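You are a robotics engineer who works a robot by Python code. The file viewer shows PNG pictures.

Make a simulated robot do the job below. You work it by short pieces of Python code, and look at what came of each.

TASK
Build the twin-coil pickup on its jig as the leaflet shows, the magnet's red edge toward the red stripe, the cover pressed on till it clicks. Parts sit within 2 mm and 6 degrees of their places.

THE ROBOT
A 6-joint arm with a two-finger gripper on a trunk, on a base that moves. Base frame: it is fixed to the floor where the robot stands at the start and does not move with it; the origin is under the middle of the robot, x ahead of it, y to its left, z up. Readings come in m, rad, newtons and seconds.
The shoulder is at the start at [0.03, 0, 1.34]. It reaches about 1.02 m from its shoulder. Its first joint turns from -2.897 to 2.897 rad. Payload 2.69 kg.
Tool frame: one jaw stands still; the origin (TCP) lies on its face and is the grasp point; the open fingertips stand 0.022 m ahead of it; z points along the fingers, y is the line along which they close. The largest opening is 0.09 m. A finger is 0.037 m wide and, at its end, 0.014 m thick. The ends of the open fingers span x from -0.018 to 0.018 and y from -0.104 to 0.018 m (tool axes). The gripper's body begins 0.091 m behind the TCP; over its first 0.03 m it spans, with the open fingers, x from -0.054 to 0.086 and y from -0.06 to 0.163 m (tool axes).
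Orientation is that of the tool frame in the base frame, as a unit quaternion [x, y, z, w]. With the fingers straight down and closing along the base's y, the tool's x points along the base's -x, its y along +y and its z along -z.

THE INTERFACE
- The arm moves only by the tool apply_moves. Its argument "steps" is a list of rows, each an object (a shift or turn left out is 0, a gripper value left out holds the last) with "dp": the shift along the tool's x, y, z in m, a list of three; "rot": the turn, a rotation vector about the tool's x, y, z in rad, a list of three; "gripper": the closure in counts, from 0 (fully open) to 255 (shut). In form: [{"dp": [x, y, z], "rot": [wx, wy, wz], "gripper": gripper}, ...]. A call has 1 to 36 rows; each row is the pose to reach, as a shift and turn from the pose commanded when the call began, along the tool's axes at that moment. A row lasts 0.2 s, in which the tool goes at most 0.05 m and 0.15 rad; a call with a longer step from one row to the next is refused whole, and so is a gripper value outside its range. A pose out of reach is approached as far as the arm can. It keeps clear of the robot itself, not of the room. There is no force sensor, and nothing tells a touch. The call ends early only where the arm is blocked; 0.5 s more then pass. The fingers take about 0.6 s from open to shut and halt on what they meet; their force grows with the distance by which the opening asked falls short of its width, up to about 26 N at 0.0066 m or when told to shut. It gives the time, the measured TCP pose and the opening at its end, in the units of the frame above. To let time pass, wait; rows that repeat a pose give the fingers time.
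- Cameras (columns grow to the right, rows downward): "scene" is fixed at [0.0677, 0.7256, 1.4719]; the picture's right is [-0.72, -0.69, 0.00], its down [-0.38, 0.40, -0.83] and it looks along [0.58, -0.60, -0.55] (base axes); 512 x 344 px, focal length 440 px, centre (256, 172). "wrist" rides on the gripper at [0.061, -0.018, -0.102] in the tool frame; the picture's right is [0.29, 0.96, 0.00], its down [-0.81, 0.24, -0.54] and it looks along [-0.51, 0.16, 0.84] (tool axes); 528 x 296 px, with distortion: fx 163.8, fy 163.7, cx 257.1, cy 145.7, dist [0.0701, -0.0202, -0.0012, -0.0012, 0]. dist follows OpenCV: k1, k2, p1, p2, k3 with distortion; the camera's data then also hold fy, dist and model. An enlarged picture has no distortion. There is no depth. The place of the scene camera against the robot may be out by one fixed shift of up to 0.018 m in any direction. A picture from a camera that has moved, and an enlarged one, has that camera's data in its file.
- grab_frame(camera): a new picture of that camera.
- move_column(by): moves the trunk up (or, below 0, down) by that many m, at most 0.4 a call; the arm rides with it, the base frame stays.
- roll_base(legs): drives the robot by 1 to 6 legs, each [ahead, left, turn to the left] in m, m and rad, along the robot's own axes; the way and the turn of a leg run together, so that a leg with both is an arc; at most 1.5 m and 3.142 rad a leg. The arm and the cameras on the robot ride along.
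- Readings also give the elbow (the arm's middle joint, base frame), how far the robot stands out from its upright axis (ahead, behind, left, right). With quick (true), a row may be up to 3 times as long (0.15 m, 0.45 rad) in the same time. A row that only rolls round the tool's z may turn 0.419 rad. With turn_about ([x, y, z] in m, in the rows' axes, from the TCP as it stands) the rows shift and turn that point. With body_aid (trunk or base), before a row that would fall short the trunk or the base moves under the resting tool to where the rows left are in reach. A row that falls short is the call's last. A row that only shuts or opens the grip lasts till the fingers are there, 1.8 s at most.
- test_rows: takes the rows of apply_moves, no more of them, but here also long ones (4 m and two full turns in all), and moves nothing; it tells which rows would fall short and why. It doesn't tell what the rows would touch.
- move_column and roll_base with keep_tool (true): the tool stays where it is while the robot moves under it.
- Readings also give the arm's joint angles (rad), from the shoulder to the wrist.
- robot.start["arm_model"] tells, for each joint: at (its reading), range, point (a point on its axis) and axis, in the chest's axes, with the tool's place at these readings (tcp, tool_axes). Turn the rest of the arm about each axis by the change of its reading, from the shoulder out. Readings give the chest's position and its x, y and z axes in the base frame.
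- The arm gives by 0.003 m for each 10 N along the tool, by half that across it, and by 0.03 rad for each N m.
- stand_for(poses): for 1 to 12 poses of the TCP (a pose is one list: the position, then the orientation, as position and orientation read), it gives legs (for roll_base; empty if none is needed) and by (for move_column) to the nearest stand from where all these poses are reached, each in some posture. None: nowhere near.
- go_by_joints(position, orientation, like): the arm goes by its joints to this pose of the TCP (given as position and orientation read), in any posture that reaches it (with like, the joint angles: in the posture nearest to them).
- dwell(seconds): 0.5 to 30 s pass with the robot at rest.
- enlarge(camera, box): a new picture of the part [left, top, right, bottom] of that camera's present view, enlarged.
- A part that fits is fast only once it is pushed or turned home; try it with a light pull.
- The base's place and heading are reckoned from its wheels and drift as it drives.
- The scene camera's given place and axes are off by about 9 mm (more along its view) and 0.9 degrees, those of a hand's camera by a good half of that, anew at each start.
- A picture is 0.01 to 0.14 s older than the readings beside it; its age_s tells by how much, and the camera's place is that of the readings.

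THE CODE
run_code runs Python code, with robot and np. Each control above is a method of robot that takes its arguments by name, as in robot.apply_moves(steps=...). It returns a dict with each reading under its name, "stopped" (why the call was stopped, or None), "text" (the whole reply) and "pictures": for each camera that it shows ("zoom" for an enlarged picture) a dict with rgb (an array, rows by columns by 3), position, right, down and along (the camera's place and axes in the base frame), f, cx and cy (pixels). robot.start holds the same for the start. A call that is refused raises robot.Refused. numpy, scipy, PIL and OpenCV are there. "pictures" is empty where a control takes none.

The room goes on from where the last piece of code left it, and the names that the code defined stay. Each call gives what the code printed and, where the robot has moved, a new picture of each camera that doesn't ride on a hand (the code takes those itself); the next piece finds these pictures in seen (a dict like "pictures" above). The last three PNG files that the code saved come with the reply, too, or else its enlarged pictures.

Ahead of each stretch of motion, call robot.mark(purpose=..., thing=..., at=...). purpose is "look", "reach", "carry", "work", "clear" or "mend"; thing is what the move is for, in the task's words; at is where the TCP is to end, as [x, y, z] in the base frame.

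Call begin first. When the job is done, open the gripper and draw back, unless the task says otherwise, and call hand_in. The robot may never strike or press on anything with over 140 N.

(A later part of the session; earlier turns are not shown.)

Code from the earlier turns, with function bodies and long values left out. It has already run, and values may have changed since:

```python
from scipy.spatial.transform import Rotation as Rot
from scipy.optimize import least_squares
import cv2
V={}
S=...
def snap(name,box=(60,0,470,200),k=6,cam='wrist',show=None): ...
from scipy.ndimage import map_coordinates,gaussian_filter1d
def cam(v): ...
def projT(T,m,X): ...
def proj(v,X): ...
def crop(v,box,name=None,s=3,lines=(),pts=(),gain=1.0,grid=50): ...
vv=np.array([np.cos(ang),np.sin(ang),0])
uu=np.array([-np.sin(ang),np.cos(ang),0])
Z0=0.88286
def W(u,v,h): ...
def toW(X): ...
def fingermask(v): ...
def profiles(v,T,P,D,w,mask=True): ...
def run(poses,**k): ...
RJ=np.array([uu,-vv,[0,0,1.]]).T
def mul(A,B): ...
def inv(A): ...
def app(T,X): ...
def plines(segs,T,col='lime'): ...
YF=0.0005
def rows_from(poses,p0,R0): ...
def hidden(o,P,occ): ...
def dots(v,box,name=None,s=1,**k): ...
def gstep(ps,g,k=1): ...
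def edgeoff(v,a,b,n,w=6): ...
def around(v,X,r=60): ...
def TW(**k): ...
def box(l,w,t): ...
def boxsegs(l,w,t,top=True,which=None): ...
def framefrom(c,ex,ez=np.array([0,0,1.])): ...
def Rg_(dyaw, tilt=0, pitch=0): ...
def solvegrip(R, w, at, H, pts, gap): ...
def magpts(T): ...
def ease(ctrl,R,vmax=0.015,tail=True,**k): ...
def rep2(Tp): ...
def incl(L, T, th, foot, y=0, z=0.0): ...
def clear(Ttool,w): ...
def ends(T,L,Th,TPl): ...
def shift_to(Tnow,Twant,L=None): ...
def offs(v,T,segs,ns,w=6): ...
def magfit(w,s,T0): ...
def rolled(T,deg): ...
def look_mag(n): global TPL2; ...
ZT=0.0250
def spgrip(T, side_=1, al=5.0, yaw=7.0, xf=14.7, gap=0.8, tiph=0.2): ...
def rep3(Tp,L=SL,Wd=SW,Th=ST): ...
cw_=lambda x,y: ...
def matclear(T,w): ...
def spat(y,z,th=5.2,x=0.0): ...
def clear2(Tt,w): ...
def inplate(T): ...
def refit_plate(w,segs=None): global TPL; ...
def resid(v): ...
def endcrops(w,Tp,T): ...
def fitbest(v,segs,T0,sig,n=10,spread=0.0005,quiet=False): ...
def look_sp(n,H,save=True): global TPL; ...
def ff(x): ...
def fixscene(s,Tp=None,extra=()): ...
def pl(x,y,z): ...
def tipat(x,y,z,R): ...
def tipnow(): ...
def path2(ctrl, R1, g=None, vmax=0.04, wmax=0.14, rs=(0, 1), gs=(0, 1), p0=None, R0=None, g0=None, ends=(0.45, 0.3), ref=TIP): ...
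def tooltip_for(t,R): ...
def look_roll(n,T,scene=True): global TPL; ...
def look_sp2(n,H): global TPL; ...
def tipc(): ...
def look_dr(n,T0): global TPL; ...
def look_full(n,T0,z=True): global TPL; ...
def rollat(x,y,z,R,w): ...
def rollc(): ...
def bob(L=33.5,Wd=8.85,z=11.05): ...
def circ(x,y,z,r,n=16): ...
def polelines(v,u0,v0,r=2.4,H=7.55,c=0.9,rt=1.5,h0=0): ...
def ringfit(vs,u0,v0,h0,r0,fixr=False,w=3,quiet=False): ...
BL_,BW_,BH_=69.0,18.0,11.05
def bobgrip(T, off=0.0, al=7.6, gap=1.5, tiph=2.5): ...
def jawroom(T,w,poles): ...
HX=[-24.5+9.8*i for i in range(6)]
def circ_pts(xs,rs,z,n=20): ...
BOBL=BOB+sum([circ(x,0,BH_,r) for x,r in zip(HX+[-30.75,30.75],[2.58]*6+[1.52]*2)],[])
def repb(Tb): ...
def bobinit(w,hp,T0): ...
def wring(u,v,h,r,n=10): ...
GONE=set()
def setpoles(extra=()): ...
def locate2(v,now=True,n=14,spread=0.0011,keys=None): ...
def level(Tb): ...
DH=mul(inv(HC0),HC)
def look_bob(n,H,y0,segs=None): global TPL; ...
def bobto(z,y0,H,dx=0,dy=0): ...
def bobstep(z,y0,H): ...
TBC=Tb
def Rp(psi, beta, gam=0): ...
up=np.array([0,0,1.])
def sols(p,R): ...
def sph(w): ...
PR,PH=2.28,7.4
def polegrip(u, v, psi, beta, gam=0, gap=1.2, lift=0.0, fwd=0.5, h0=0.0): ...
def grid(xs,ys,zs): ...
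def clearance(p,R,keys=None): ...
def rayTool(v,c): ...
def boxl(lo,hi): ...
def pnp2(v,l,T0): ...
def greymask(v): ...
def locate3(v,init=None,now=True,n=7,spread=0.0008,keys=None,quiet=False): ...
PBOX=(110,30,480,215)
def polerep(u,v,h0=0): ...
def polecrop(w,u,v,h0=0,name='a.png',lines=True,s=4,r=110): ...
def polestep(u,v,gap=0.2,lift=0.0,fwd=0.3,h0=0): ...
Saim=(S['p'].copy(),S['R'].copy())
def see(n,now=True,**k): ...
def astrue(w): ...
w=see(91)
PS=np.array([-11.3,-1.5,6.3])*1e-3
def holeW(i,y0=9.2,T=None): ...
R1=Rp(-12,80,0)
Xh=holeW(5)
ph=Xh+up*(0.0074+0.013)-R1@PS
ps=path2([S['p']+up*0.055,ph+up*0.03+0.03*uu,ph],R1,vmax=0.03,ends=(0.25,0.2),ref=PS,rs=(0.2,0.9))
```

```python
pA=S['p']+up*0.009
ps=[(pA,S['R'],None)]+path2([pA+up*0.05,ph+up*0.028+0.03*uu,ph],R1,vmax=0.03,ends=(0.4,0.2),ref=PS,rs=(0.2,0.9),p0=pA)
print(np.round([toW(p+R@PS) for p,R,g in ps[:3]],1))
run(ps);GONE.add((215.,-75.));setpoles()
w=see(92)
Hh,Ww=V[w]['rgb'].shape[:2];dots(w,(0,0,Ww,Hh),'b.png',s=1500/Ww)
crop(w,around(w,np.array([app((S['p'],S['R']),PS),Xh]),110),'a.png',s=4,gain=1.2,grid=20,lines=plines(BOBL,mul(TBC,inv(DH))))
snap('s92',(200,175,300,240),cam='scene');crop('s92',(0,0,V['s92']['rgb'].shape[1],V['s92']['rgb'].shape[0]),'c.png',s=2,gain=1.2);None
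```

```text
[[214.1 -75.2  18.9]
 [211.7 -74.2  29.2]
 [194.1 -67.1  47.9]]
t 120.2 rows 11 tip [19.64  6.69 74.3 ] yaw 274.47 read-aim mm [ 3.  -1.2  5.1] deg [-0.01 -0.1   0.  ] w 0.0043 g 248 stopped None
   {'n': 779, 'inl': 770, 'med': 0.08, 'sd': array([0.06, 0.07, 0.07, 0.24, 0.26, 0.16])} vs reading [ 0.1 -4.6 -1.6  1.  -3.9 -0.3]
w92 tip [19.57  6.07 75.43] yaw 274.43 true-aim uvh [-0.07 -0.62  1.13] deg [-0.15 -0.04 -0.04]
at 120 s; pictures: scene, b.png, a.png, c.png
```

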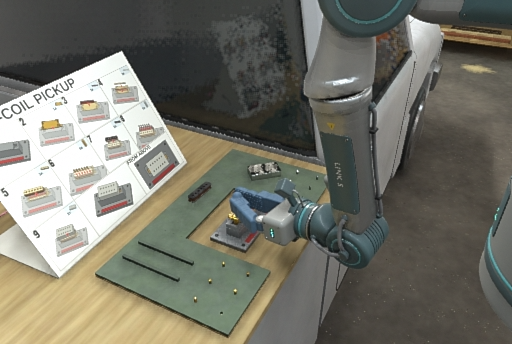

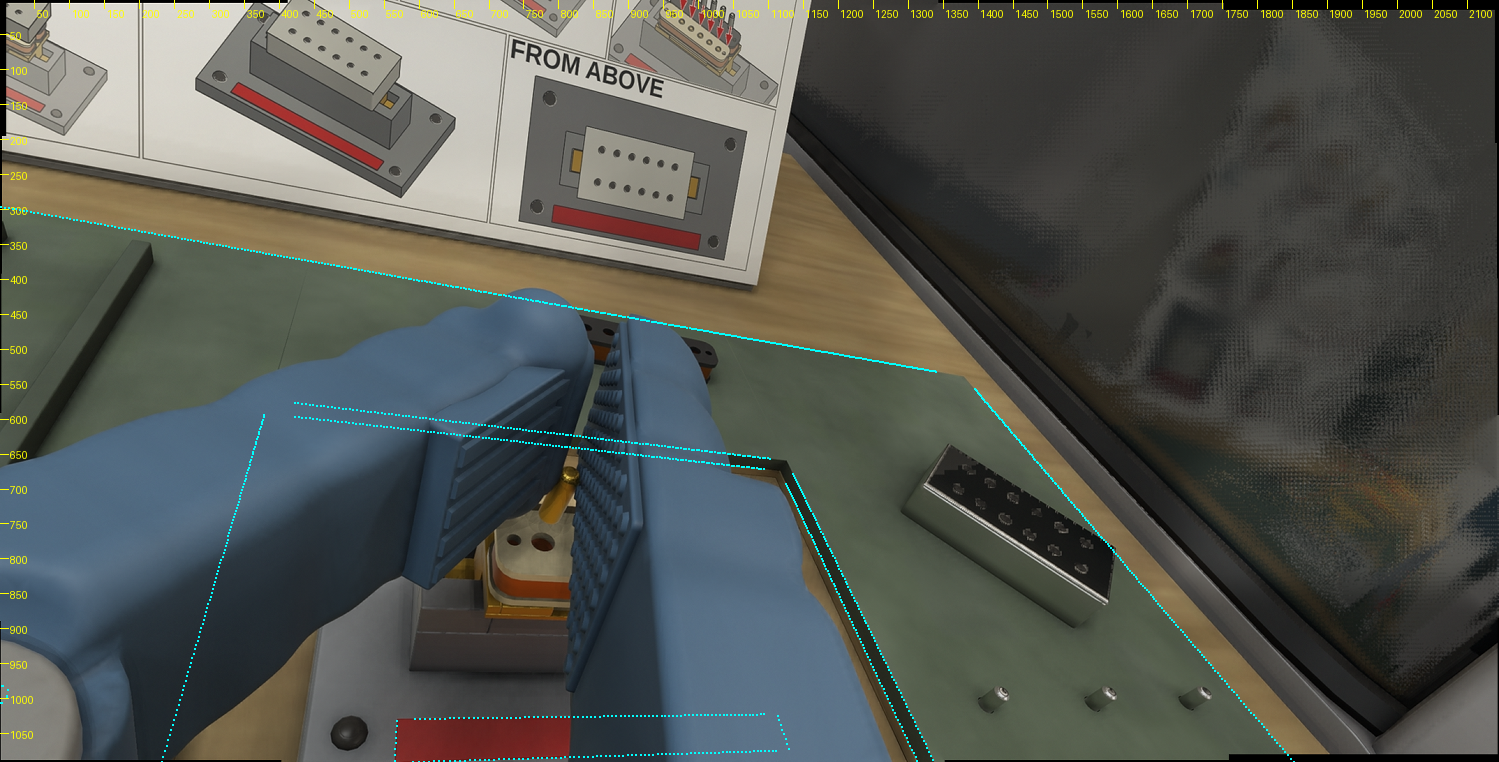

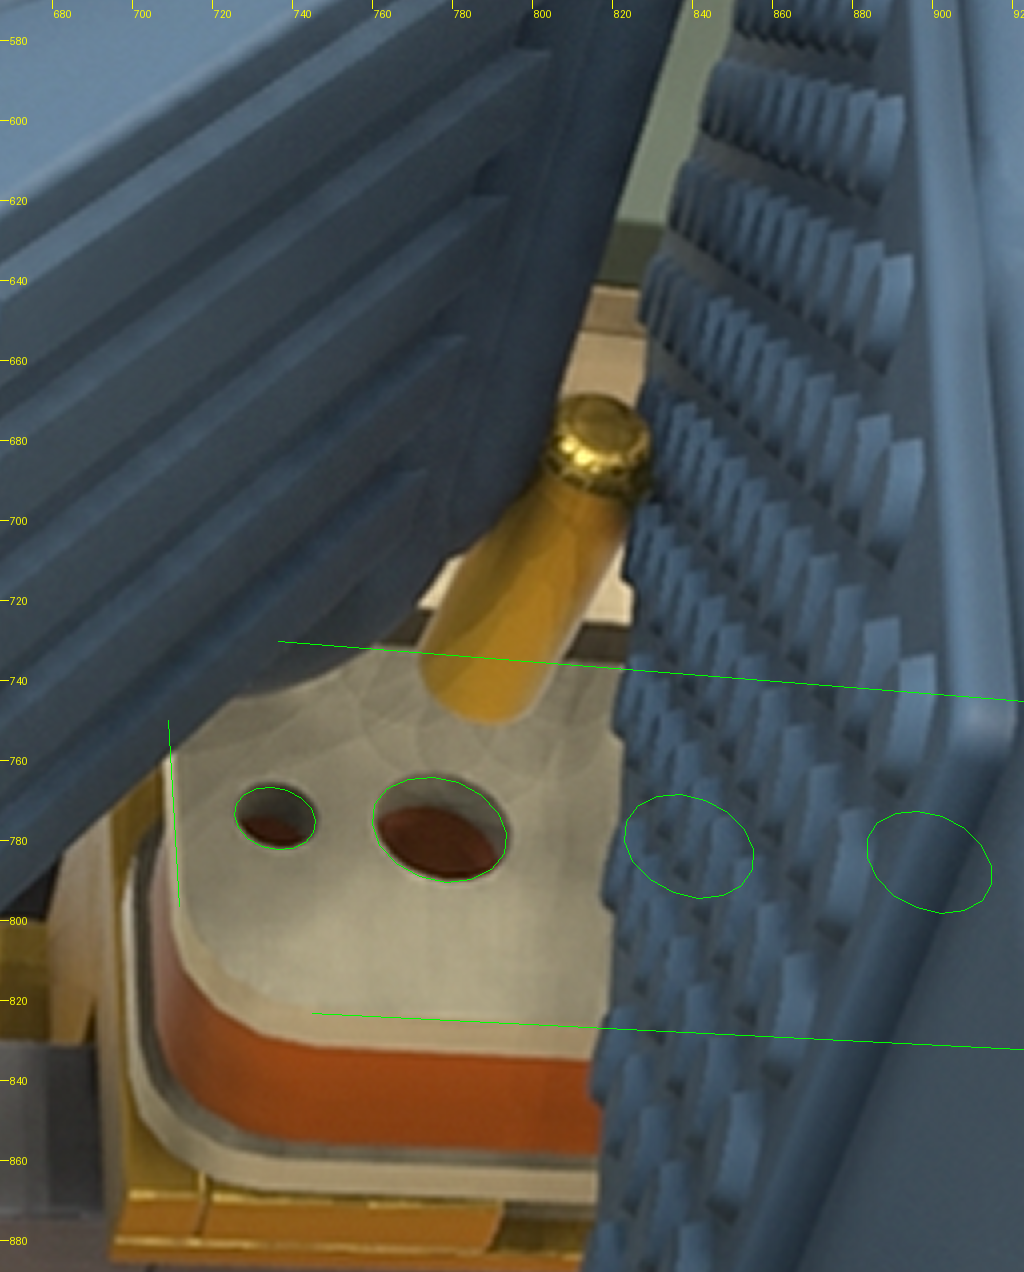

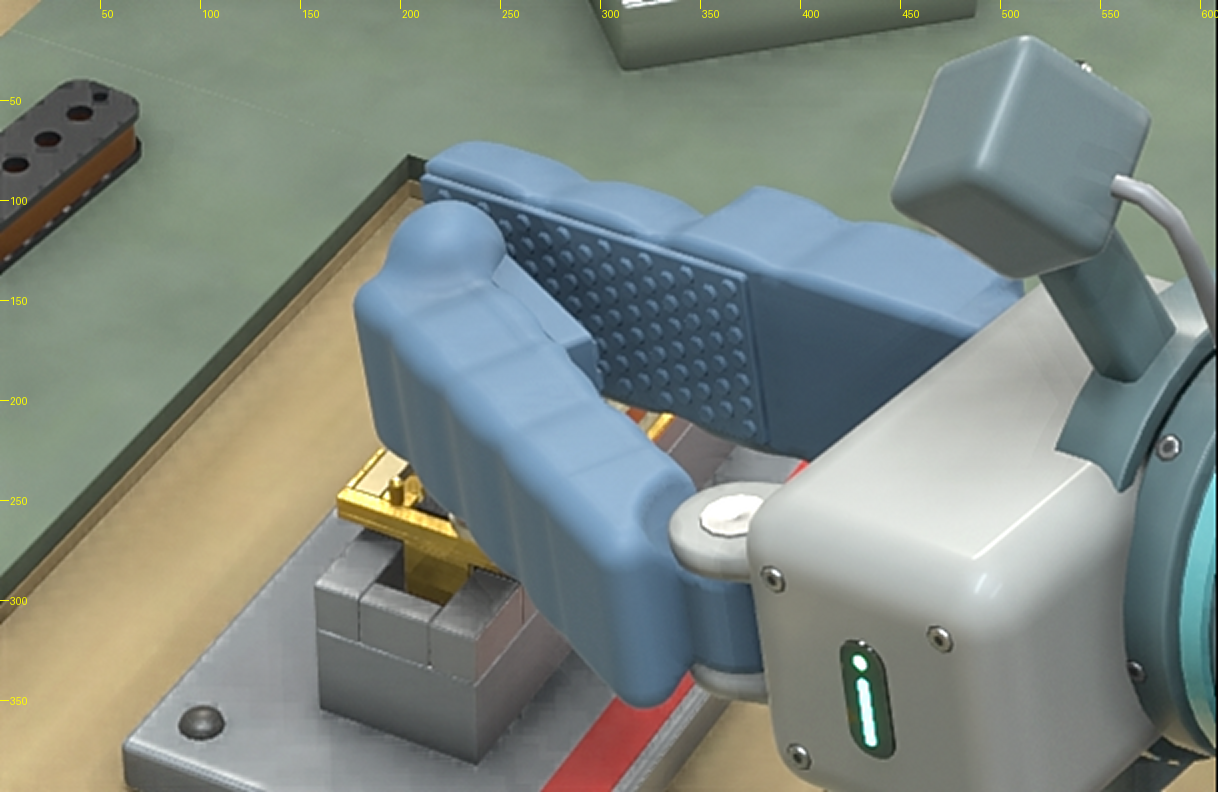

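```python
def poleT(c,a,b,R0):
    # frame at the top shoulder, z up along the pole; a: lean about fore-aft axis, b: about the closing line
    return c,Rot.from_rotvec(R0@np.array([0,b,a])).as_matrix()@RJ
def poleedges(v,T,Ls,ring=True):
    o=app(inv(T),cam(v)[0])*1e3;a0=np.arctan2(o[1],o[0]);d=np.arccos(PR/np.hypot(o[0],o[1]));P=[];D=[]
    for s in(1,-1):
        for z in np.linspace(-Ls,-1.0,14): P.append([PR*np.cos(a0+s*d),PR*np.sin(a0+s*d),z]);D.append([0,0,1])
    for a in a0+np.linspace(-1.3,1.3,15): P.append([PR*np.cos(a),PR*np.sin(a),-Ls]);D.append([-np.sin(a),np.cos(a),0])
    if ring:
        for a in a0+np.linspace(-1.2,1.2,9): P.append([PR*np.cos(a),PR*np.sin(a),0]);D.append([-np.sin(a),np.cos(a),0])
        for a in a0+np.pi+np.linspace(-0.8,0.8,7): P.append([1.6*np.cos(a),1.6*np.sin(a),0.95]);D.append([-np.sin(a),np.cos(a),0])
    return app(T,np.array(P)*1e-3),np.array(D)@T[1].T
def horiz(R):
    e=R[:,1]-up*R[2,1];e/=np.linalg.norm(e);f=np.cross(up,e);f*=np.sign(f@R[:,2]);return np.array([up,e,f]).T
def fitpole(v,ps0,a0=0.0,b0=0.0,Ls0=12.6,sL=0.02,sb=0.05,show='a.png',extra=()):
    Tt=(V[v]['p'],V[v]['R']);Hz=horiz(Tt[1]);x0=np.r_[ps0*1e3,a0,b0,Ls0];sig=np.array([.25,.5,.4,.1,sb,sL]);best=None
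    def mk(x): return poleT(app(Tt,x[:3]*1e-3),x[3],x[4],Hz)
    msk=fingermask(v);msk=cv2.erode(msk.astype(np.uint8),np.ones((11,11)))>0
    for da in(0,.06,-.06):
      for db in((0,.08,-.08) if sb>0.01 else (0,)):
        for dl in((0,1.5,-1.5) if sL>0.1 else (0,)):
            x=x0+[0,0,0,da,db,dl]
            for s in(3,2,1.2,.8):
                P,D=poleedges(v,mk(x),x[5]);ok,q,n,o,g=profiles(v,cam(v),P,D,6,mask=False)
                sc=np.minimum(g,0.6)*np.exp(-o**2/(2*(1.5*s)**2));i=sc.argmax(1);t=q+o[i][:,None]*n;good=(sc.max(1)>0.06)&~msk[(t[:,1]).astype(int),t[:,0].astype(int)]
                def F(y):
                    e=((proj(v,poleedges(v,mk(y),y[5])[0][ok])-t)*n).sum(1)[good];return np.r_[np.sign(e)*s*np.sqrt(np.log1p((e/s)**2))/0.7,(y-x0)/sig]
                x=least_squares(F,x,x_scale=sig).x
            P,D=poleedges(v,mk(x),x[5]);ok,q,n,o,g=profiles(v,cam(v),P,D,2,mask=False);sc_=np.minimum(g[:,5:12].max(1),0.6).sum()-0.1*(((x-x0)/sig)**2).sum()
            if best is None or sc_>best[0]: best=(sc_,x)
    x=best[1];T=mk(x);print('pole: shoulder',np.round(x[:3],2),'lean side %.1f fore %.1f'%tuple(np.degrees(x[3:5])),'Ls %.2f'%x[5],'score %.1f'%best[0])
    if show: crop(v,around(v,app(T,np.array([[0,0,0],[0,0,-0.02]])),55),show,s=5,gain=1.4,grid=None,pts=poleedges(v,T,x[5])[0],lines=extra)
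    return x,T
x,Tpole=fitpole('w92',PS,a0=0.0,Ls0=12.6,sL=2.0,sb=0.001)
x91,_=fitpole('w91',PS,a0=x[3],Ls0=7.4+2.5,sL=0.3,sb=0.05,show='b.png')
```

```text
pole: shoulder [-11.3   -0.9    6.34] lean side 5.8 fore 0.0 Ls 12.05 score 32.5
pole: shoulder [-11.32  -1.21   6.39] lean side 6.2 fore -3.7 Ls 9.97 score 30.0
at 120 s; pictures: a.png, b.png
```

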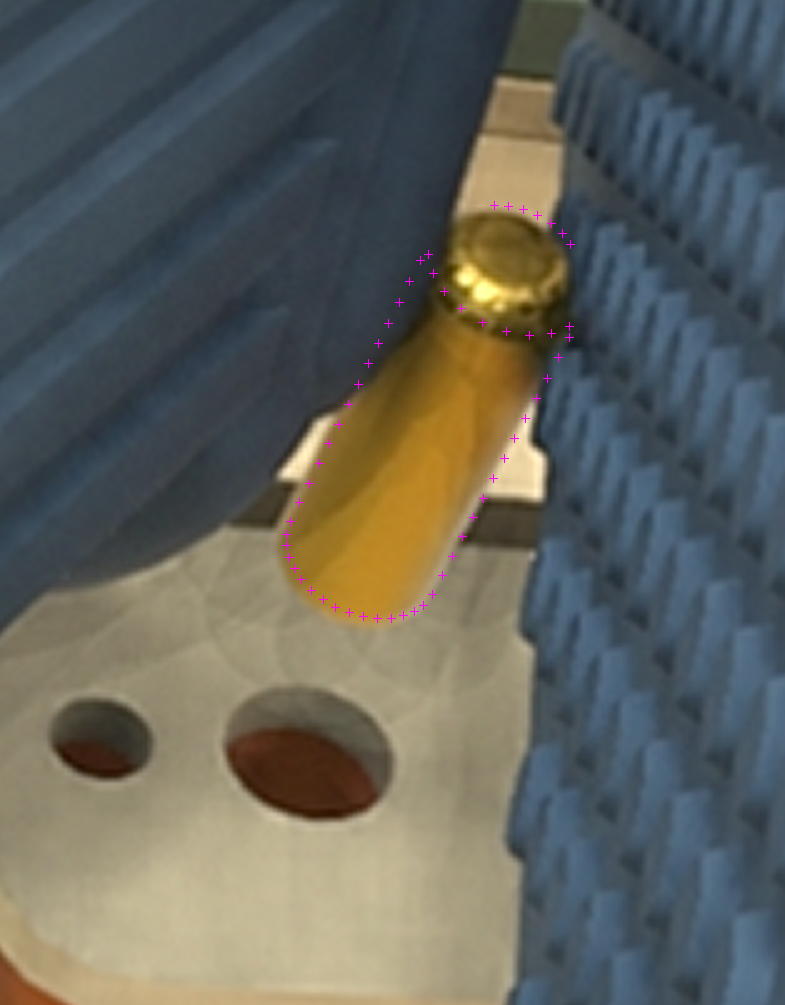

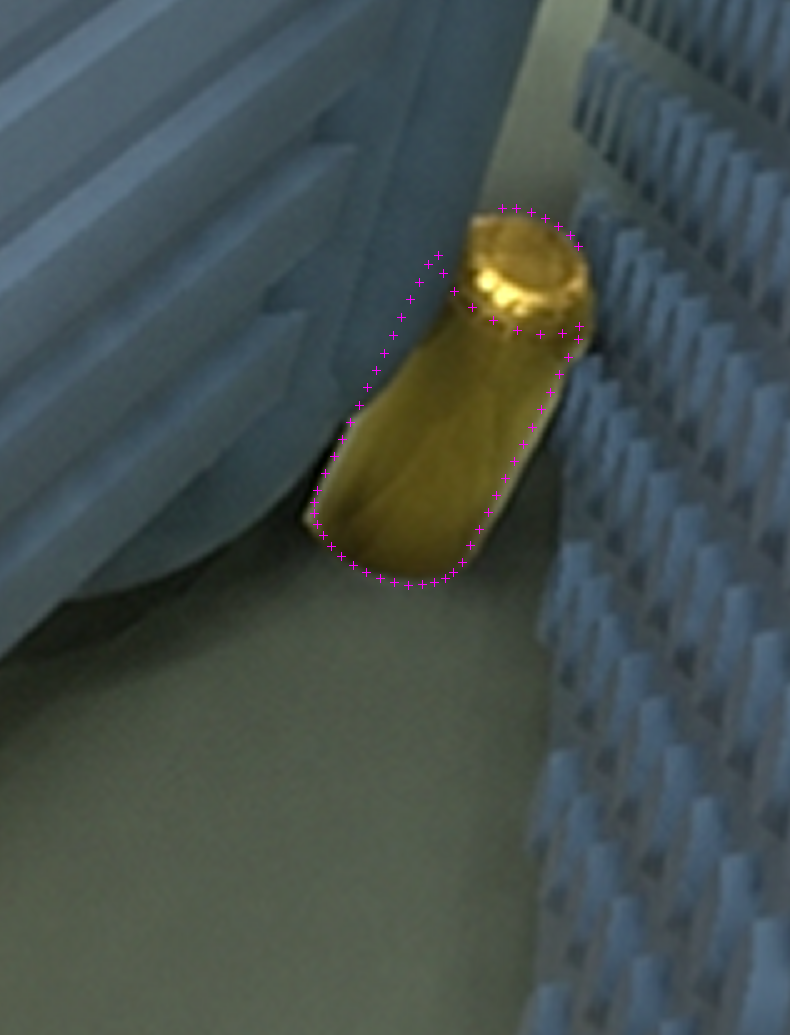

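```python
PR=2.42;LS=12.3;LB=13.3
def poleedges(v,T,Ls,ring=True):
    o=app(inv(T),cam(v)[0])*1e3;a0=np.arctan2(o[1],o[0]);d=np.arccos(PR/np.hypot(o[0],o[1]));P=[];D=[]
    for s in(1,-1):
        for z in np.linspace(-Ls,-1.0,14): P.append([PR*np.cos(a0+s*d),PR*np.sin(a0+s*d),z]);D.append([0,0,1])
    for a in a0+np.linspace(-1.3,1.3,15): P.append([PR*np.cos(a),PR*np.sin(a),-Ls]);D.append([-np.sin(a),np.cos(a),0])
    for a in a0+np.linspace(-1.2,1.2,9): P.append([PR*np.cos(a),PR*np.sin(a),0]);D.append([-np.sin(a),np.cos(a),0])
    for a in a0+np.pi+np.linspace(-0.8,0.8,9): P.append([1.55*np.cos(a),1.55*np.sin(a),0.95]);D.append([-np.sin(a),np.cos(a),0])
    return app(T,np.array(P)*1e-3),np.array(D)@T[1].T
x,Tpole=fitpole('w92',PS,a0=0.1,Ls0=LS,sL=0.02,sb=0.05)
HP=mul(inv((S['p'],S['R'])),Tpole)
def upright(R,H,frac=1.0):
    a=R@H[1][:,2];k=np.cross(a,up);return Rot.from_rotvec(frac*k/np.linalg.norm(k)*np.arccos(a@up)).as_matrix()@R
def tipat_hole(R,H,Xh,dz): return Xh+up*dz*1e-3-R@app(H,[0,0,-LB*1e-3])
R1=upright(S['R'],HP);p1=tipat_hole(R1,HP,Xh,1.2)
print('jaw heights over bobbin at entry',np.round((app((p1,R1),np.array([sph(0.0043)-R1.T@up*0.0095,[-0.0153,YF,ZT]]))-Xh)[:,2]*1e3,1),np.round(toW(app(Tpole,[0,0,-LB*1e-3]))-toW(Xh),2))
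```

```text
pole: shoulder [-11.3   -1.05   6.42] lean side 5.5 fore -0.2 Ls 12.30 score 32.2
jaw heights over bobbin at entry [5.8 7.6] [ 0.74 -0.35  8.22]
at 120 s; pictures: a.png
```

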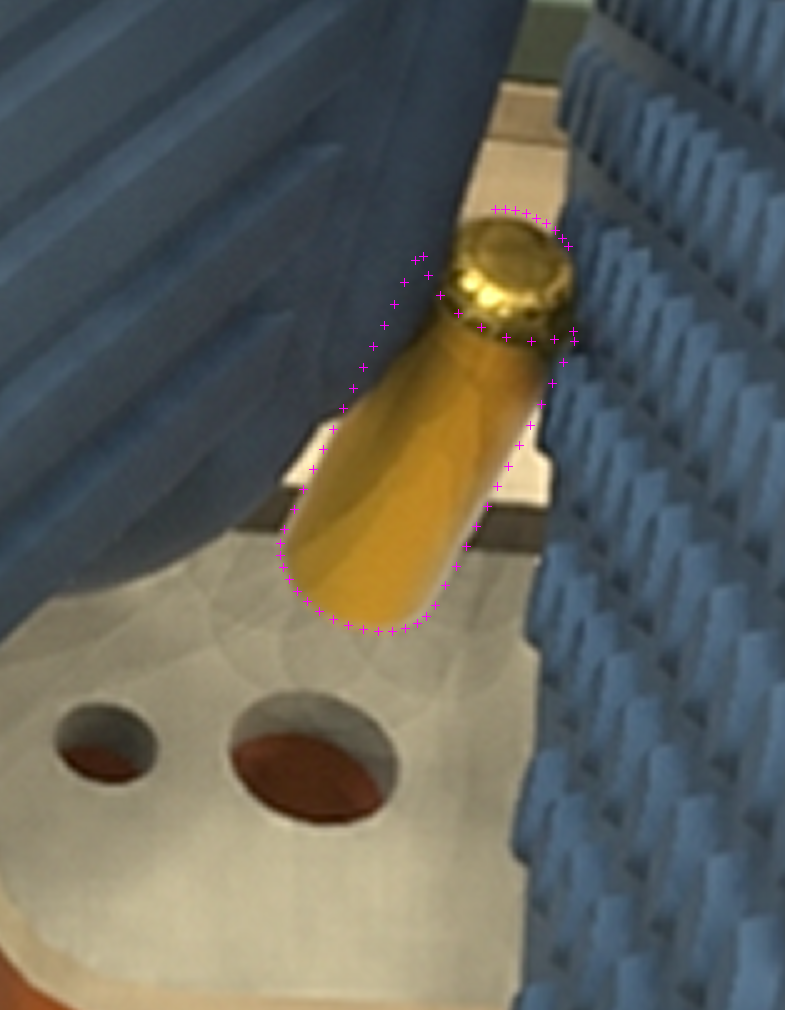

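```python
def holefit(w,i,T=None):
    # local correction of the hole's place from its rim in this picture
    T=TBC if T is None else T;Tb=mul(T,inv(DH));P,D=circ_pts([HX[i]],[2.6],BH_,n=40)
    return P,D
def polecheck(n,H,Xh,T=None,fit=True):
    w=see(n,quiet=True);Tt=(S['p'],S['R']);Tp=mul(Tt,H)
    if fit:
        Hz=horiz(S['R']);rv=Hz.T@Rot.from_matrix(Tp[1]@RJ.T).as_rotvec()
        x,Tp=fitpole(w,H[0],a0=rv[2],b0=rv[1],Ls0=LS,sb=0.009,show=None)
    d=toW(app(Tp,[0,0,-LB*1e-3]))-toW(Xh);print('tip - hole',np.round(d,2),'lean',np.round(np.degrees(np.array([uu,vv])@Tp[1][:,2]),1))
    crop(w,around(w,np.array([Tp[0],Xh]),70),'a.png',s=4,gain=1.3,grid=None,pts=poleedges(w,Tp,LS)[0][::2],lines=plines(BOBL,mul(TBC if T is None else T,inv(DH))))
    return mul(inv(Tt),Tp),d
p1=tipat_hole(R1,HP,Xh,1.5)
run(path2([p1],R1,vmax=0.006,ref=PS,ends=(0.8,0.3)))
HP2,d=polecheck(93,HP,Xh)
```

```text
t 121.0 rows 3 tip [20.92  6.79 68.89] yaw 274.42 read-aim mm [3.1 0.9 4.2] deg [0.22 0.18 0.1 ] w 0.0043 g 248 stopped None
w93 tip [21.31  6.53 68.97] yaw 274.37 true-aim uvh [ 0.4  -0.25  0.08] deg [-0.15  0.47 -0.04]
pole: shoulder [-11.42  -0.45   6.43] lean side 3.7 fore 0.3 Ls 12.30 score 33.2
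tip - hole [ 0.73 -0.12  1.53] lean [-3.6 -1.1]
at 121 s; pictures: scene, a.png
```

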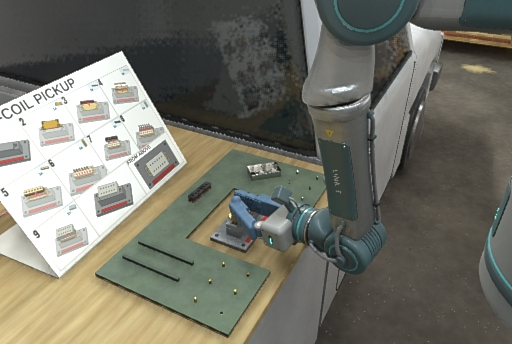

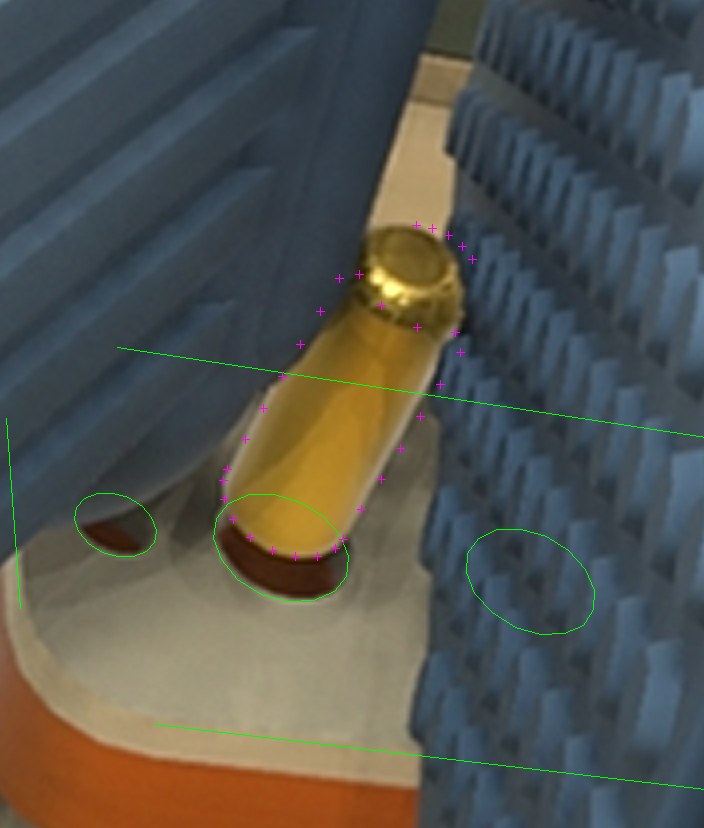

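```python
def tipoff(H,Xh): return toW(app(mul((S['p'],S['R']),H),[0,0,-LB*1e-3]))-toW(Xh)
print(tipoff(HP,Xh),tipoff(HP2,Xh))
R1=S['R']
run([(tipat_hole(R1,HP,Xh,0.3)-0.0001*uu,R1,None),(tipat_hole(R1,HP,Xh,-3.5)-0.0001*uu,R1,None)])
_,d=polecheck(94,HP,Xh,fit=False)
```

```text
[ 0.5895 -0.1941  1.5652] [ 0.7257 -0.1161  1.526 ]
t 121.8 rows 2 tip [20.62  6.73 63.91] yaw 274.37 read-aim mm [ 4.2 -0.9  5. ] deg [-0.19  0.1   0.05] w 0.0043 g 248 stopped None
w94 tip [20.38  6.29 64.21] yaw 274.36 true-aim uvh [-0.24 -0.43  0.3 ] deg [ 0.1  -0.18 -0.01]
tip - hole [-0.41 -0.47 -3.18] lean [-0.3 -0.1]
at 122 s; pictures: scene, a.png
```

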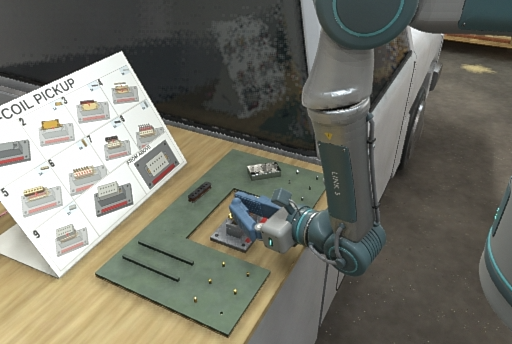

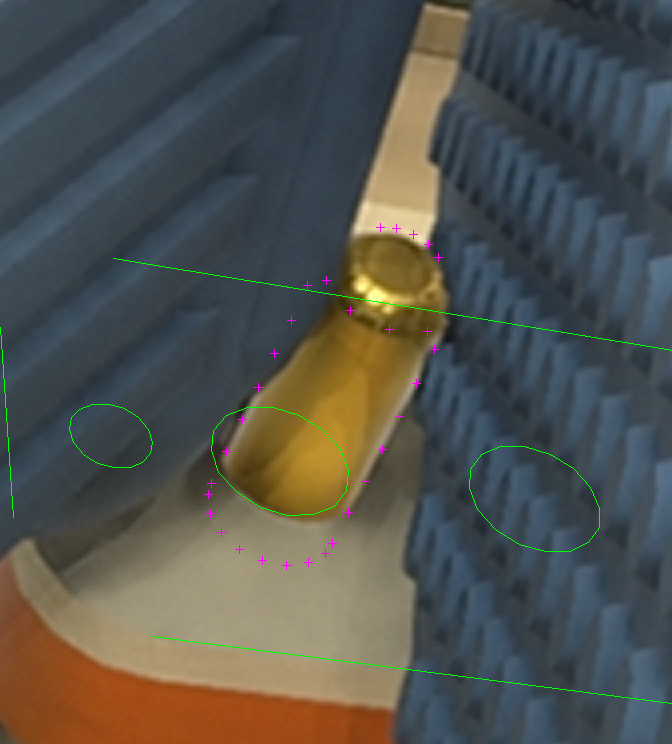

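```python
robot.mark(purpose='clear',thing='brass pole',at=[float(x) for x in S['p']])
run([(S['p'],S['R'],228)])
w=see(95,quiet=True)
crop(w,around(w,np.array([Xh+up*0.008,Xh]),70),'a.png',s=4,gain=1.3,grid=None,lines=plines(BOBL,mul(TBC,inv(DH))));None
```

```text
t 122.5 rows 1 tip [20.38  6.29 64.21] yaw 274.36 read-aim mm [ 4.9 -0.3  4.2] deg [-0.08  0.14 -0.01] w 0.0099 g 228 stopped None
w95 tip [20.55  6.7  63.28] yaw 274.37 true-aim uvh [ 0.17  0.41 -0.93] deg [ 0.07 -0.03  0.01]
at 123 s; pictures: scene, a.png
```

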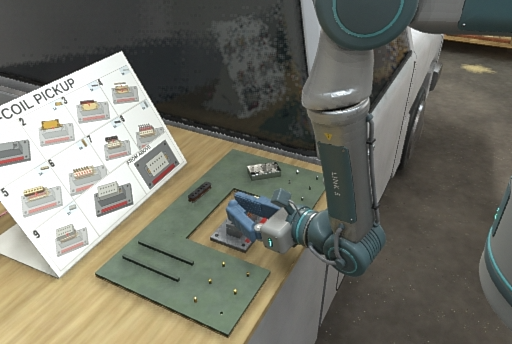

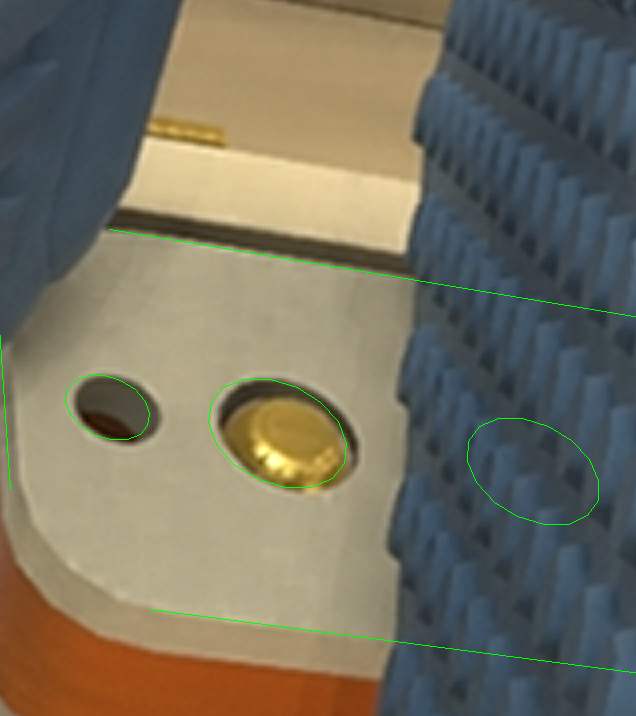

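```python
NV=[95]
def nv(): NV[0]+=1;return NV[0]
PRG=2.28
def polepose(R,u,v,gap,lift,fwd=0.3):
    Hz=horiz(R);e,f=Hz[:,1],Hz[:,2];X=W(u,v,PH)
    b=[Z0+lift*1e-3-(R@np.array([-0.0153,YF,ZT]))[2],(X+e*PRG*1e-3)@R[:,1]-YF+gap*1e-3,X@f-fwd*1e-3-(R@sph(0.004))@f]
    return np.linalg.solve(np.array([up,R[:,1],f]),b)
def polerep(u,v):
    T=(S['p'],S['R']);X=app(inv(T),W(u,v,PH))*1e3;f=horiz(T[1])[:,2]
    r=dict(gap=YF*1e3-X[1]-PRG,fwd=(W(u,v,0)-app(T,sph(0.004)))@f*1e3,lift=toW(app(T,[-0.0153,YF,ZT]))[2],roll=toW(app(T,sph(0.004)))[2],X=X)
    print('pole:',{k:np.round(x,2).tolist() for k,x in r.items()});return r
def hover_pole(u,v,psi,beta,thing,go=True):
    R1=Rp(psi,beta,0);ph=polepose(R1,u,v,2.4,10.5);t0=S['p']+S['R']@PS;sg=np.sign(u)
    ps=path2([t0+up*0.03+sg*0.01*uu-R1@PS,ph+up*0.05,ph],R1,vmax=0.032,ends=(0.3,0.2),ref=PS,rs=(0.1,0.9))
    cl=[clearance(p,R) for p,R,g in ps];print('min clearances',{k:min(c[k] for c in cl[1:-1]) for k in cl[0]},'end',cl[-1]);tr=robot.test_rows(steps=rows_from(ps,S['p'],S['R']))['text'];print(tr)
    if not go or 'every row' not in tr: return ps
    robot.mark(purpose='reach',thing=thing,at=[float(x) for x in polepose(R1,u,v,-0.3,0.3)])
    run(ps);w=see(nv());polerep(u,v);polecrop(w,u,v,s=3,r=130);return w
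def down_pole(u,v,gap=-0.2):
    R=S['R'];run([(polepose(R,u,v,1.9,5.5),R,None),(polepose(R,u,v,0.3,1.8),R,None),(polepose(R,u,v,gap,0.5),R,None)])
    w=see(nv(),now=False,quiet=True)
    with astrue(w): r=polerep(u,v)
    polecrop(w,u,v,s=3,r=110);return w,r
w=hover_pole(170,-75,-10,80,'brass pole')
```

```text
min clearances {'fix': 2, 'mov': 2, 'body': 49, 'white': 152, 'cam': 131, 'wrist': 161} end {'fix': -3, 'mov': -3, 'body': 891, 'white': 905, 'cam': 994, 'wrist': 898}
every row is in reach
t 124.5 rows 8 tip [162.98 -59.27  26.09] yaw 276.47 read-aim mm [ 4.5 -1.6  6.6] deg [-0.14 -0.18  0.13] w 0.0099 g 228 stopped None
   {'n': 1667, 'inl': 1578, 'med': 0.15, 'sd': array([0.03, 0.02, 0.02, 0.09, 0.1 , 0.08])} vs reading [-1.2 -5.2  0.   0.1 -0.2  0.7]
w96 tip [162.32 -59.    27.44] yaw 276.37 true-aim uvh [-0.66  0.27  1.35] deg [-0.18 -0.26 -0.1 ]
pole: {'gap': 3.05, 'fwd': -0.12, 'lift': 11.86, 'roll': 20.88, 'X': [-22.63, -4.83, 8.55]}
at 125 s; pictures: scene, a.png
```

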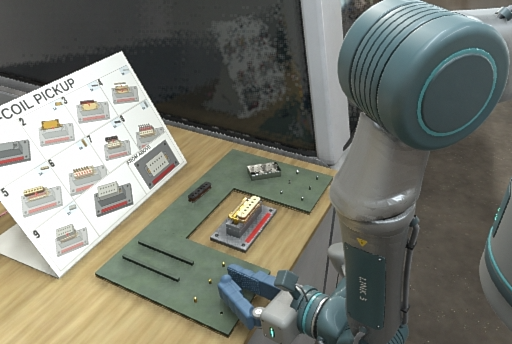

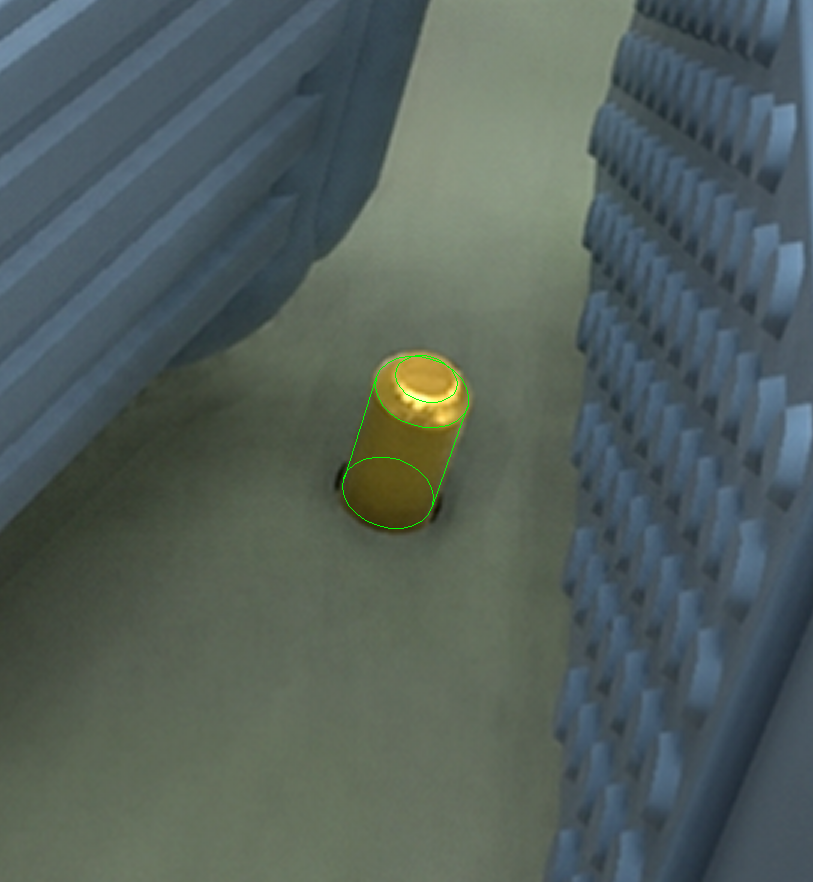

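```python
w,r=down_pole(170,-75)
```

```text
t 125.4 rows 3 tip [165.55 -58.85  16.09] yaw 276.37 read-aim mm [ 2.9 -2.   4.8] deg [0.12 0.08 0.15] w 0.0097 g 228 stopped None
w97 tip [165.06 -59.71  16.09] yaw 276.46 true-aim uvh [-0.49 -0.86  0.  ] deg [0.04 0.02 0.09]
pole: {'gap': 0.46, 'fwd': 1.07, 'lift': 0.5, 'roll': 9.54, 'X': [-11.26, -2.24, 7.79]}
at 125 s; pictures: scene, a.png
```

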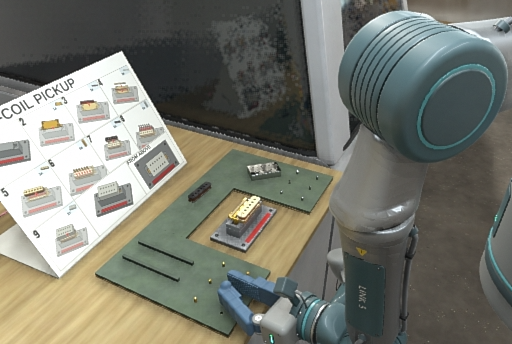

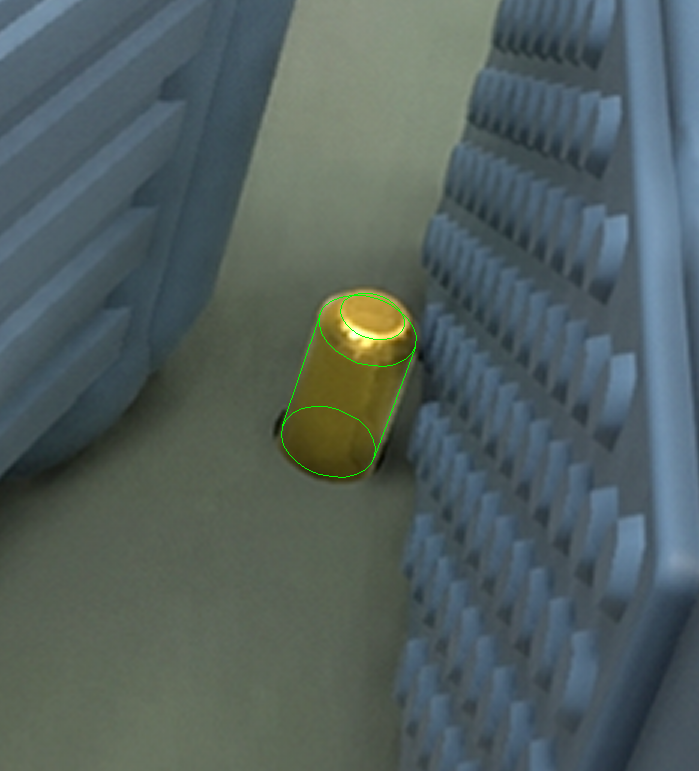

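```python
def grip_pole(w,u,v,fix=True):
    aim=S['p'].copy();S['p'],S['R']=V[w]['p'].copy(),V[w]['R'].copy();R=S['R'];p=polepose(R,u,v,-0.2,0.5,0.4)
    run(([(p,R,None)] if fix else [])+[(p if fix else S['p'],R,248)])
    w=see(nv(),quiet=True);r=polerep(u,v)
    ps0=r['X']*1e-3;ps0[1]=-0.00115
    x,Tp=fitpole(w,ps0,a0=(r['gap']+0.6)/10.5,Ls0=7.2,sL=0.15,sb=0.02)
    return mul(inv((S['p'],S['R'])),Tp)
HP=grip_pole(w,170,-75)
```

```text
t 126.3 rows 2 tip [165.59 -58.94  16.09] yaw 276.46 read-aim mm [ 4.8 -1.   3.3] deg [ 0.15 -0.29  0.22] w 0.0049 g 248 stopped None
w98 tip [165.76 -58.74  15.75] yaw 276.44 true-aim uvh [ 0.17  0.2  -0.34] deg [-0.16  0.05 -0.01]
pole: {'gap': -0.41, 'fwd': 0.22, 'lift': 0.16, 'roll': 9.18, 'X': [-11.04, -1.37, 6.89]}
pole: shoulder [-10.99  -0.71   6.87] lean side 5.7 fore -0.5 Ls 7.38 score 32.7
at 126 s; pictures: scene, a.png
```

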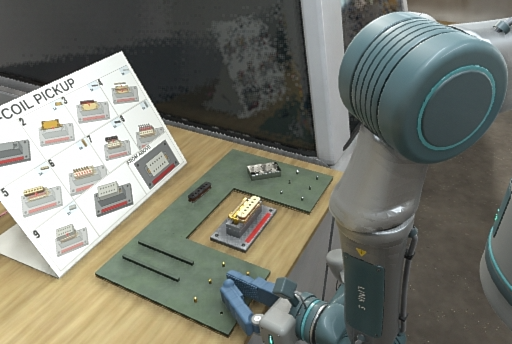

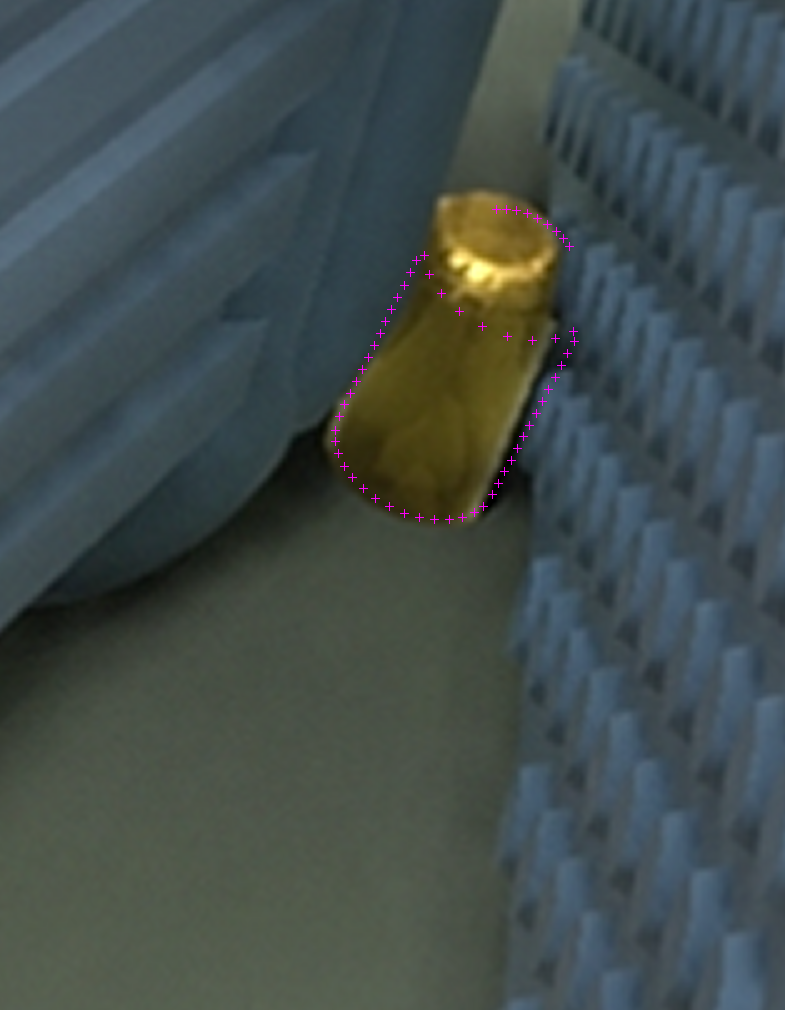

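```python
from scipy.optimize import minimize
def polemaps(v,c,r=110):
    m=V[v];l,t=int(c[0]-r),int(c[1]-r);a=np.sqrt(m['rgb'][t:t+2*r,l:l+2*r].astype(float)+4);b=cv2.GaussianBlur(m['rgb'][t:t+2*r,l:l+2*r],(0,0),1.0).astype(float)
    a=cv2.GaussianBlur(a,(0,0),1.0);gx=cv2.Sobel(a,cv2.CV_64F,1,0)/8;gy=cv2.Sobel(a,cv2.CV_64F,0,1)/8
    blue=(b[...,2]>1.2*b[...,0]+1)&(b[...,2]>b[...,1]*1.02);ok=cv2.GaussianBlur((cv2.dilate(blue.astype(np.uint8),np.ones((5,5)))==0).astype(float),(0,0),0.7)
    return l,t,gx,gy,ok
def fitpole(v,ps0,a0=0.0,b0=0.0,Ls0=12.3,sL=0.02,sb=0.05,sa=0.07,sp=(.15,.35,.7),show='a.png',extra=(),quiet=False):
    Tt=(V[v]['p'],V[v]['R']);Hz=horiz(Tt[1]);x0=np.r_[0,0,0,a0,b0,Ls0];sig=np.r_[sp,sa,sb,sL];c0=app(Tt,ps0)
    def mk(x): return poleT(c0+Hz@x[:3]*1e-3,x[3],x[4],Hz)
    l,t,gx,gy,okm=polemaps(v,proj(v,np.array([c0-up*0.006]))[0]);C=cam(v);wt=np.r_[np.ones(28),np.full(15,1.3),np.full(9,0.6),np.full(9,1.6)]
    def sc(z):
        x=x0+z*sig;P,D=poleedges(v,mk(x),x[5]);q=projT(C,V[v],P);d=projT(C,V[v],P+D*1e-4)-q;d/=np.linalg.norm(d,axis=1)[:,None];co=[q[:,1]-t-0.5,q[:,0]-l-0.5]
        g=np.linalg.norm([-d[:,1]*map_coordinates(gx[...,k],co,order=1)+d[:,0]*map_coordinates(gy[...,k],co,order=1) for k in range(3)],axis=0);o=map_coordinates(okm,co,order=1)
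        return -(wt*(o*np.tanh(g/0.7)+(1-o)*0.3)).sum()+0.25*(z**2).sum()
    rng=np.random.default_rng(0);Z=rng.normal(0,1,(700,6));Z[0]=0;f=[sc(z) for z in Z]
    rs=sorted([minimize(sc,Z[i],method='Powell',options=dict(xtol=0.02,ftol=1e-3,maxfev=500)) for i in np.argsort(f)[:4]],key=lambda r:r.fun)
    x=x0+rs[0].x*sig;T=mk(x);x[:3]=app(inv(Tt),T[0])*1e3
    if not quiet: print('pole: shoulder',np.round(x[:3],2),'lean side %.1f fore %.1f'%tuple(np.degrees(x[3:5])),'Ls %.2f'%x[5],'scores',[round(-r.fun,1) for r in rs])
    if show: crop(v,around(v,app(T,np.array([[0,0,0],[0,0,-0.02]])),45),show,s=4,gain=1.4,grid=None,pts=poleedges(v,T,x[5])[0],lines=extra)
    return x,T
ps0=np.array([-11.04,-1.3,6.89])*1e-3
x,Tp=fitpole('w98',ps0,Ls0=7.2,sL=0.15);HP=mul(inv((S['p'],S['R'])),Tp)
fitpole('w92',np.array([-11.3,-1.3,6.3])*1e-3,show='b.png');fitpole('w93',np.array([-11.3,-1.3,6.3])*1e-3,show='c.png');None
```

```text
pole: shoulder [-10.93  -1.77   7.37] lean side -1.1 fore -6.0 Ls 7.43 scores [np.float64(43.0), np.float64(42.8), np.float64(42.7), np.float64(42.1)]
pole: shoulder [-11.35  -1.44   6.17] lean side 3.5 fore 2.5 Ls 12.30 scores [np.float64(48.5), np.float64(48.5), np.float64(48.5), np.float64(48.1)]
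pole: shoulder [-11.36  -1.31   6.07] lean side -0.3 fore 1.3 Ls 12.30 scores [np.float64(53.8), np.float64(53.7), np.float64(53.6), np.float64(53.6)]
at 126 s; pictures: a.png, b.png, c.png
```

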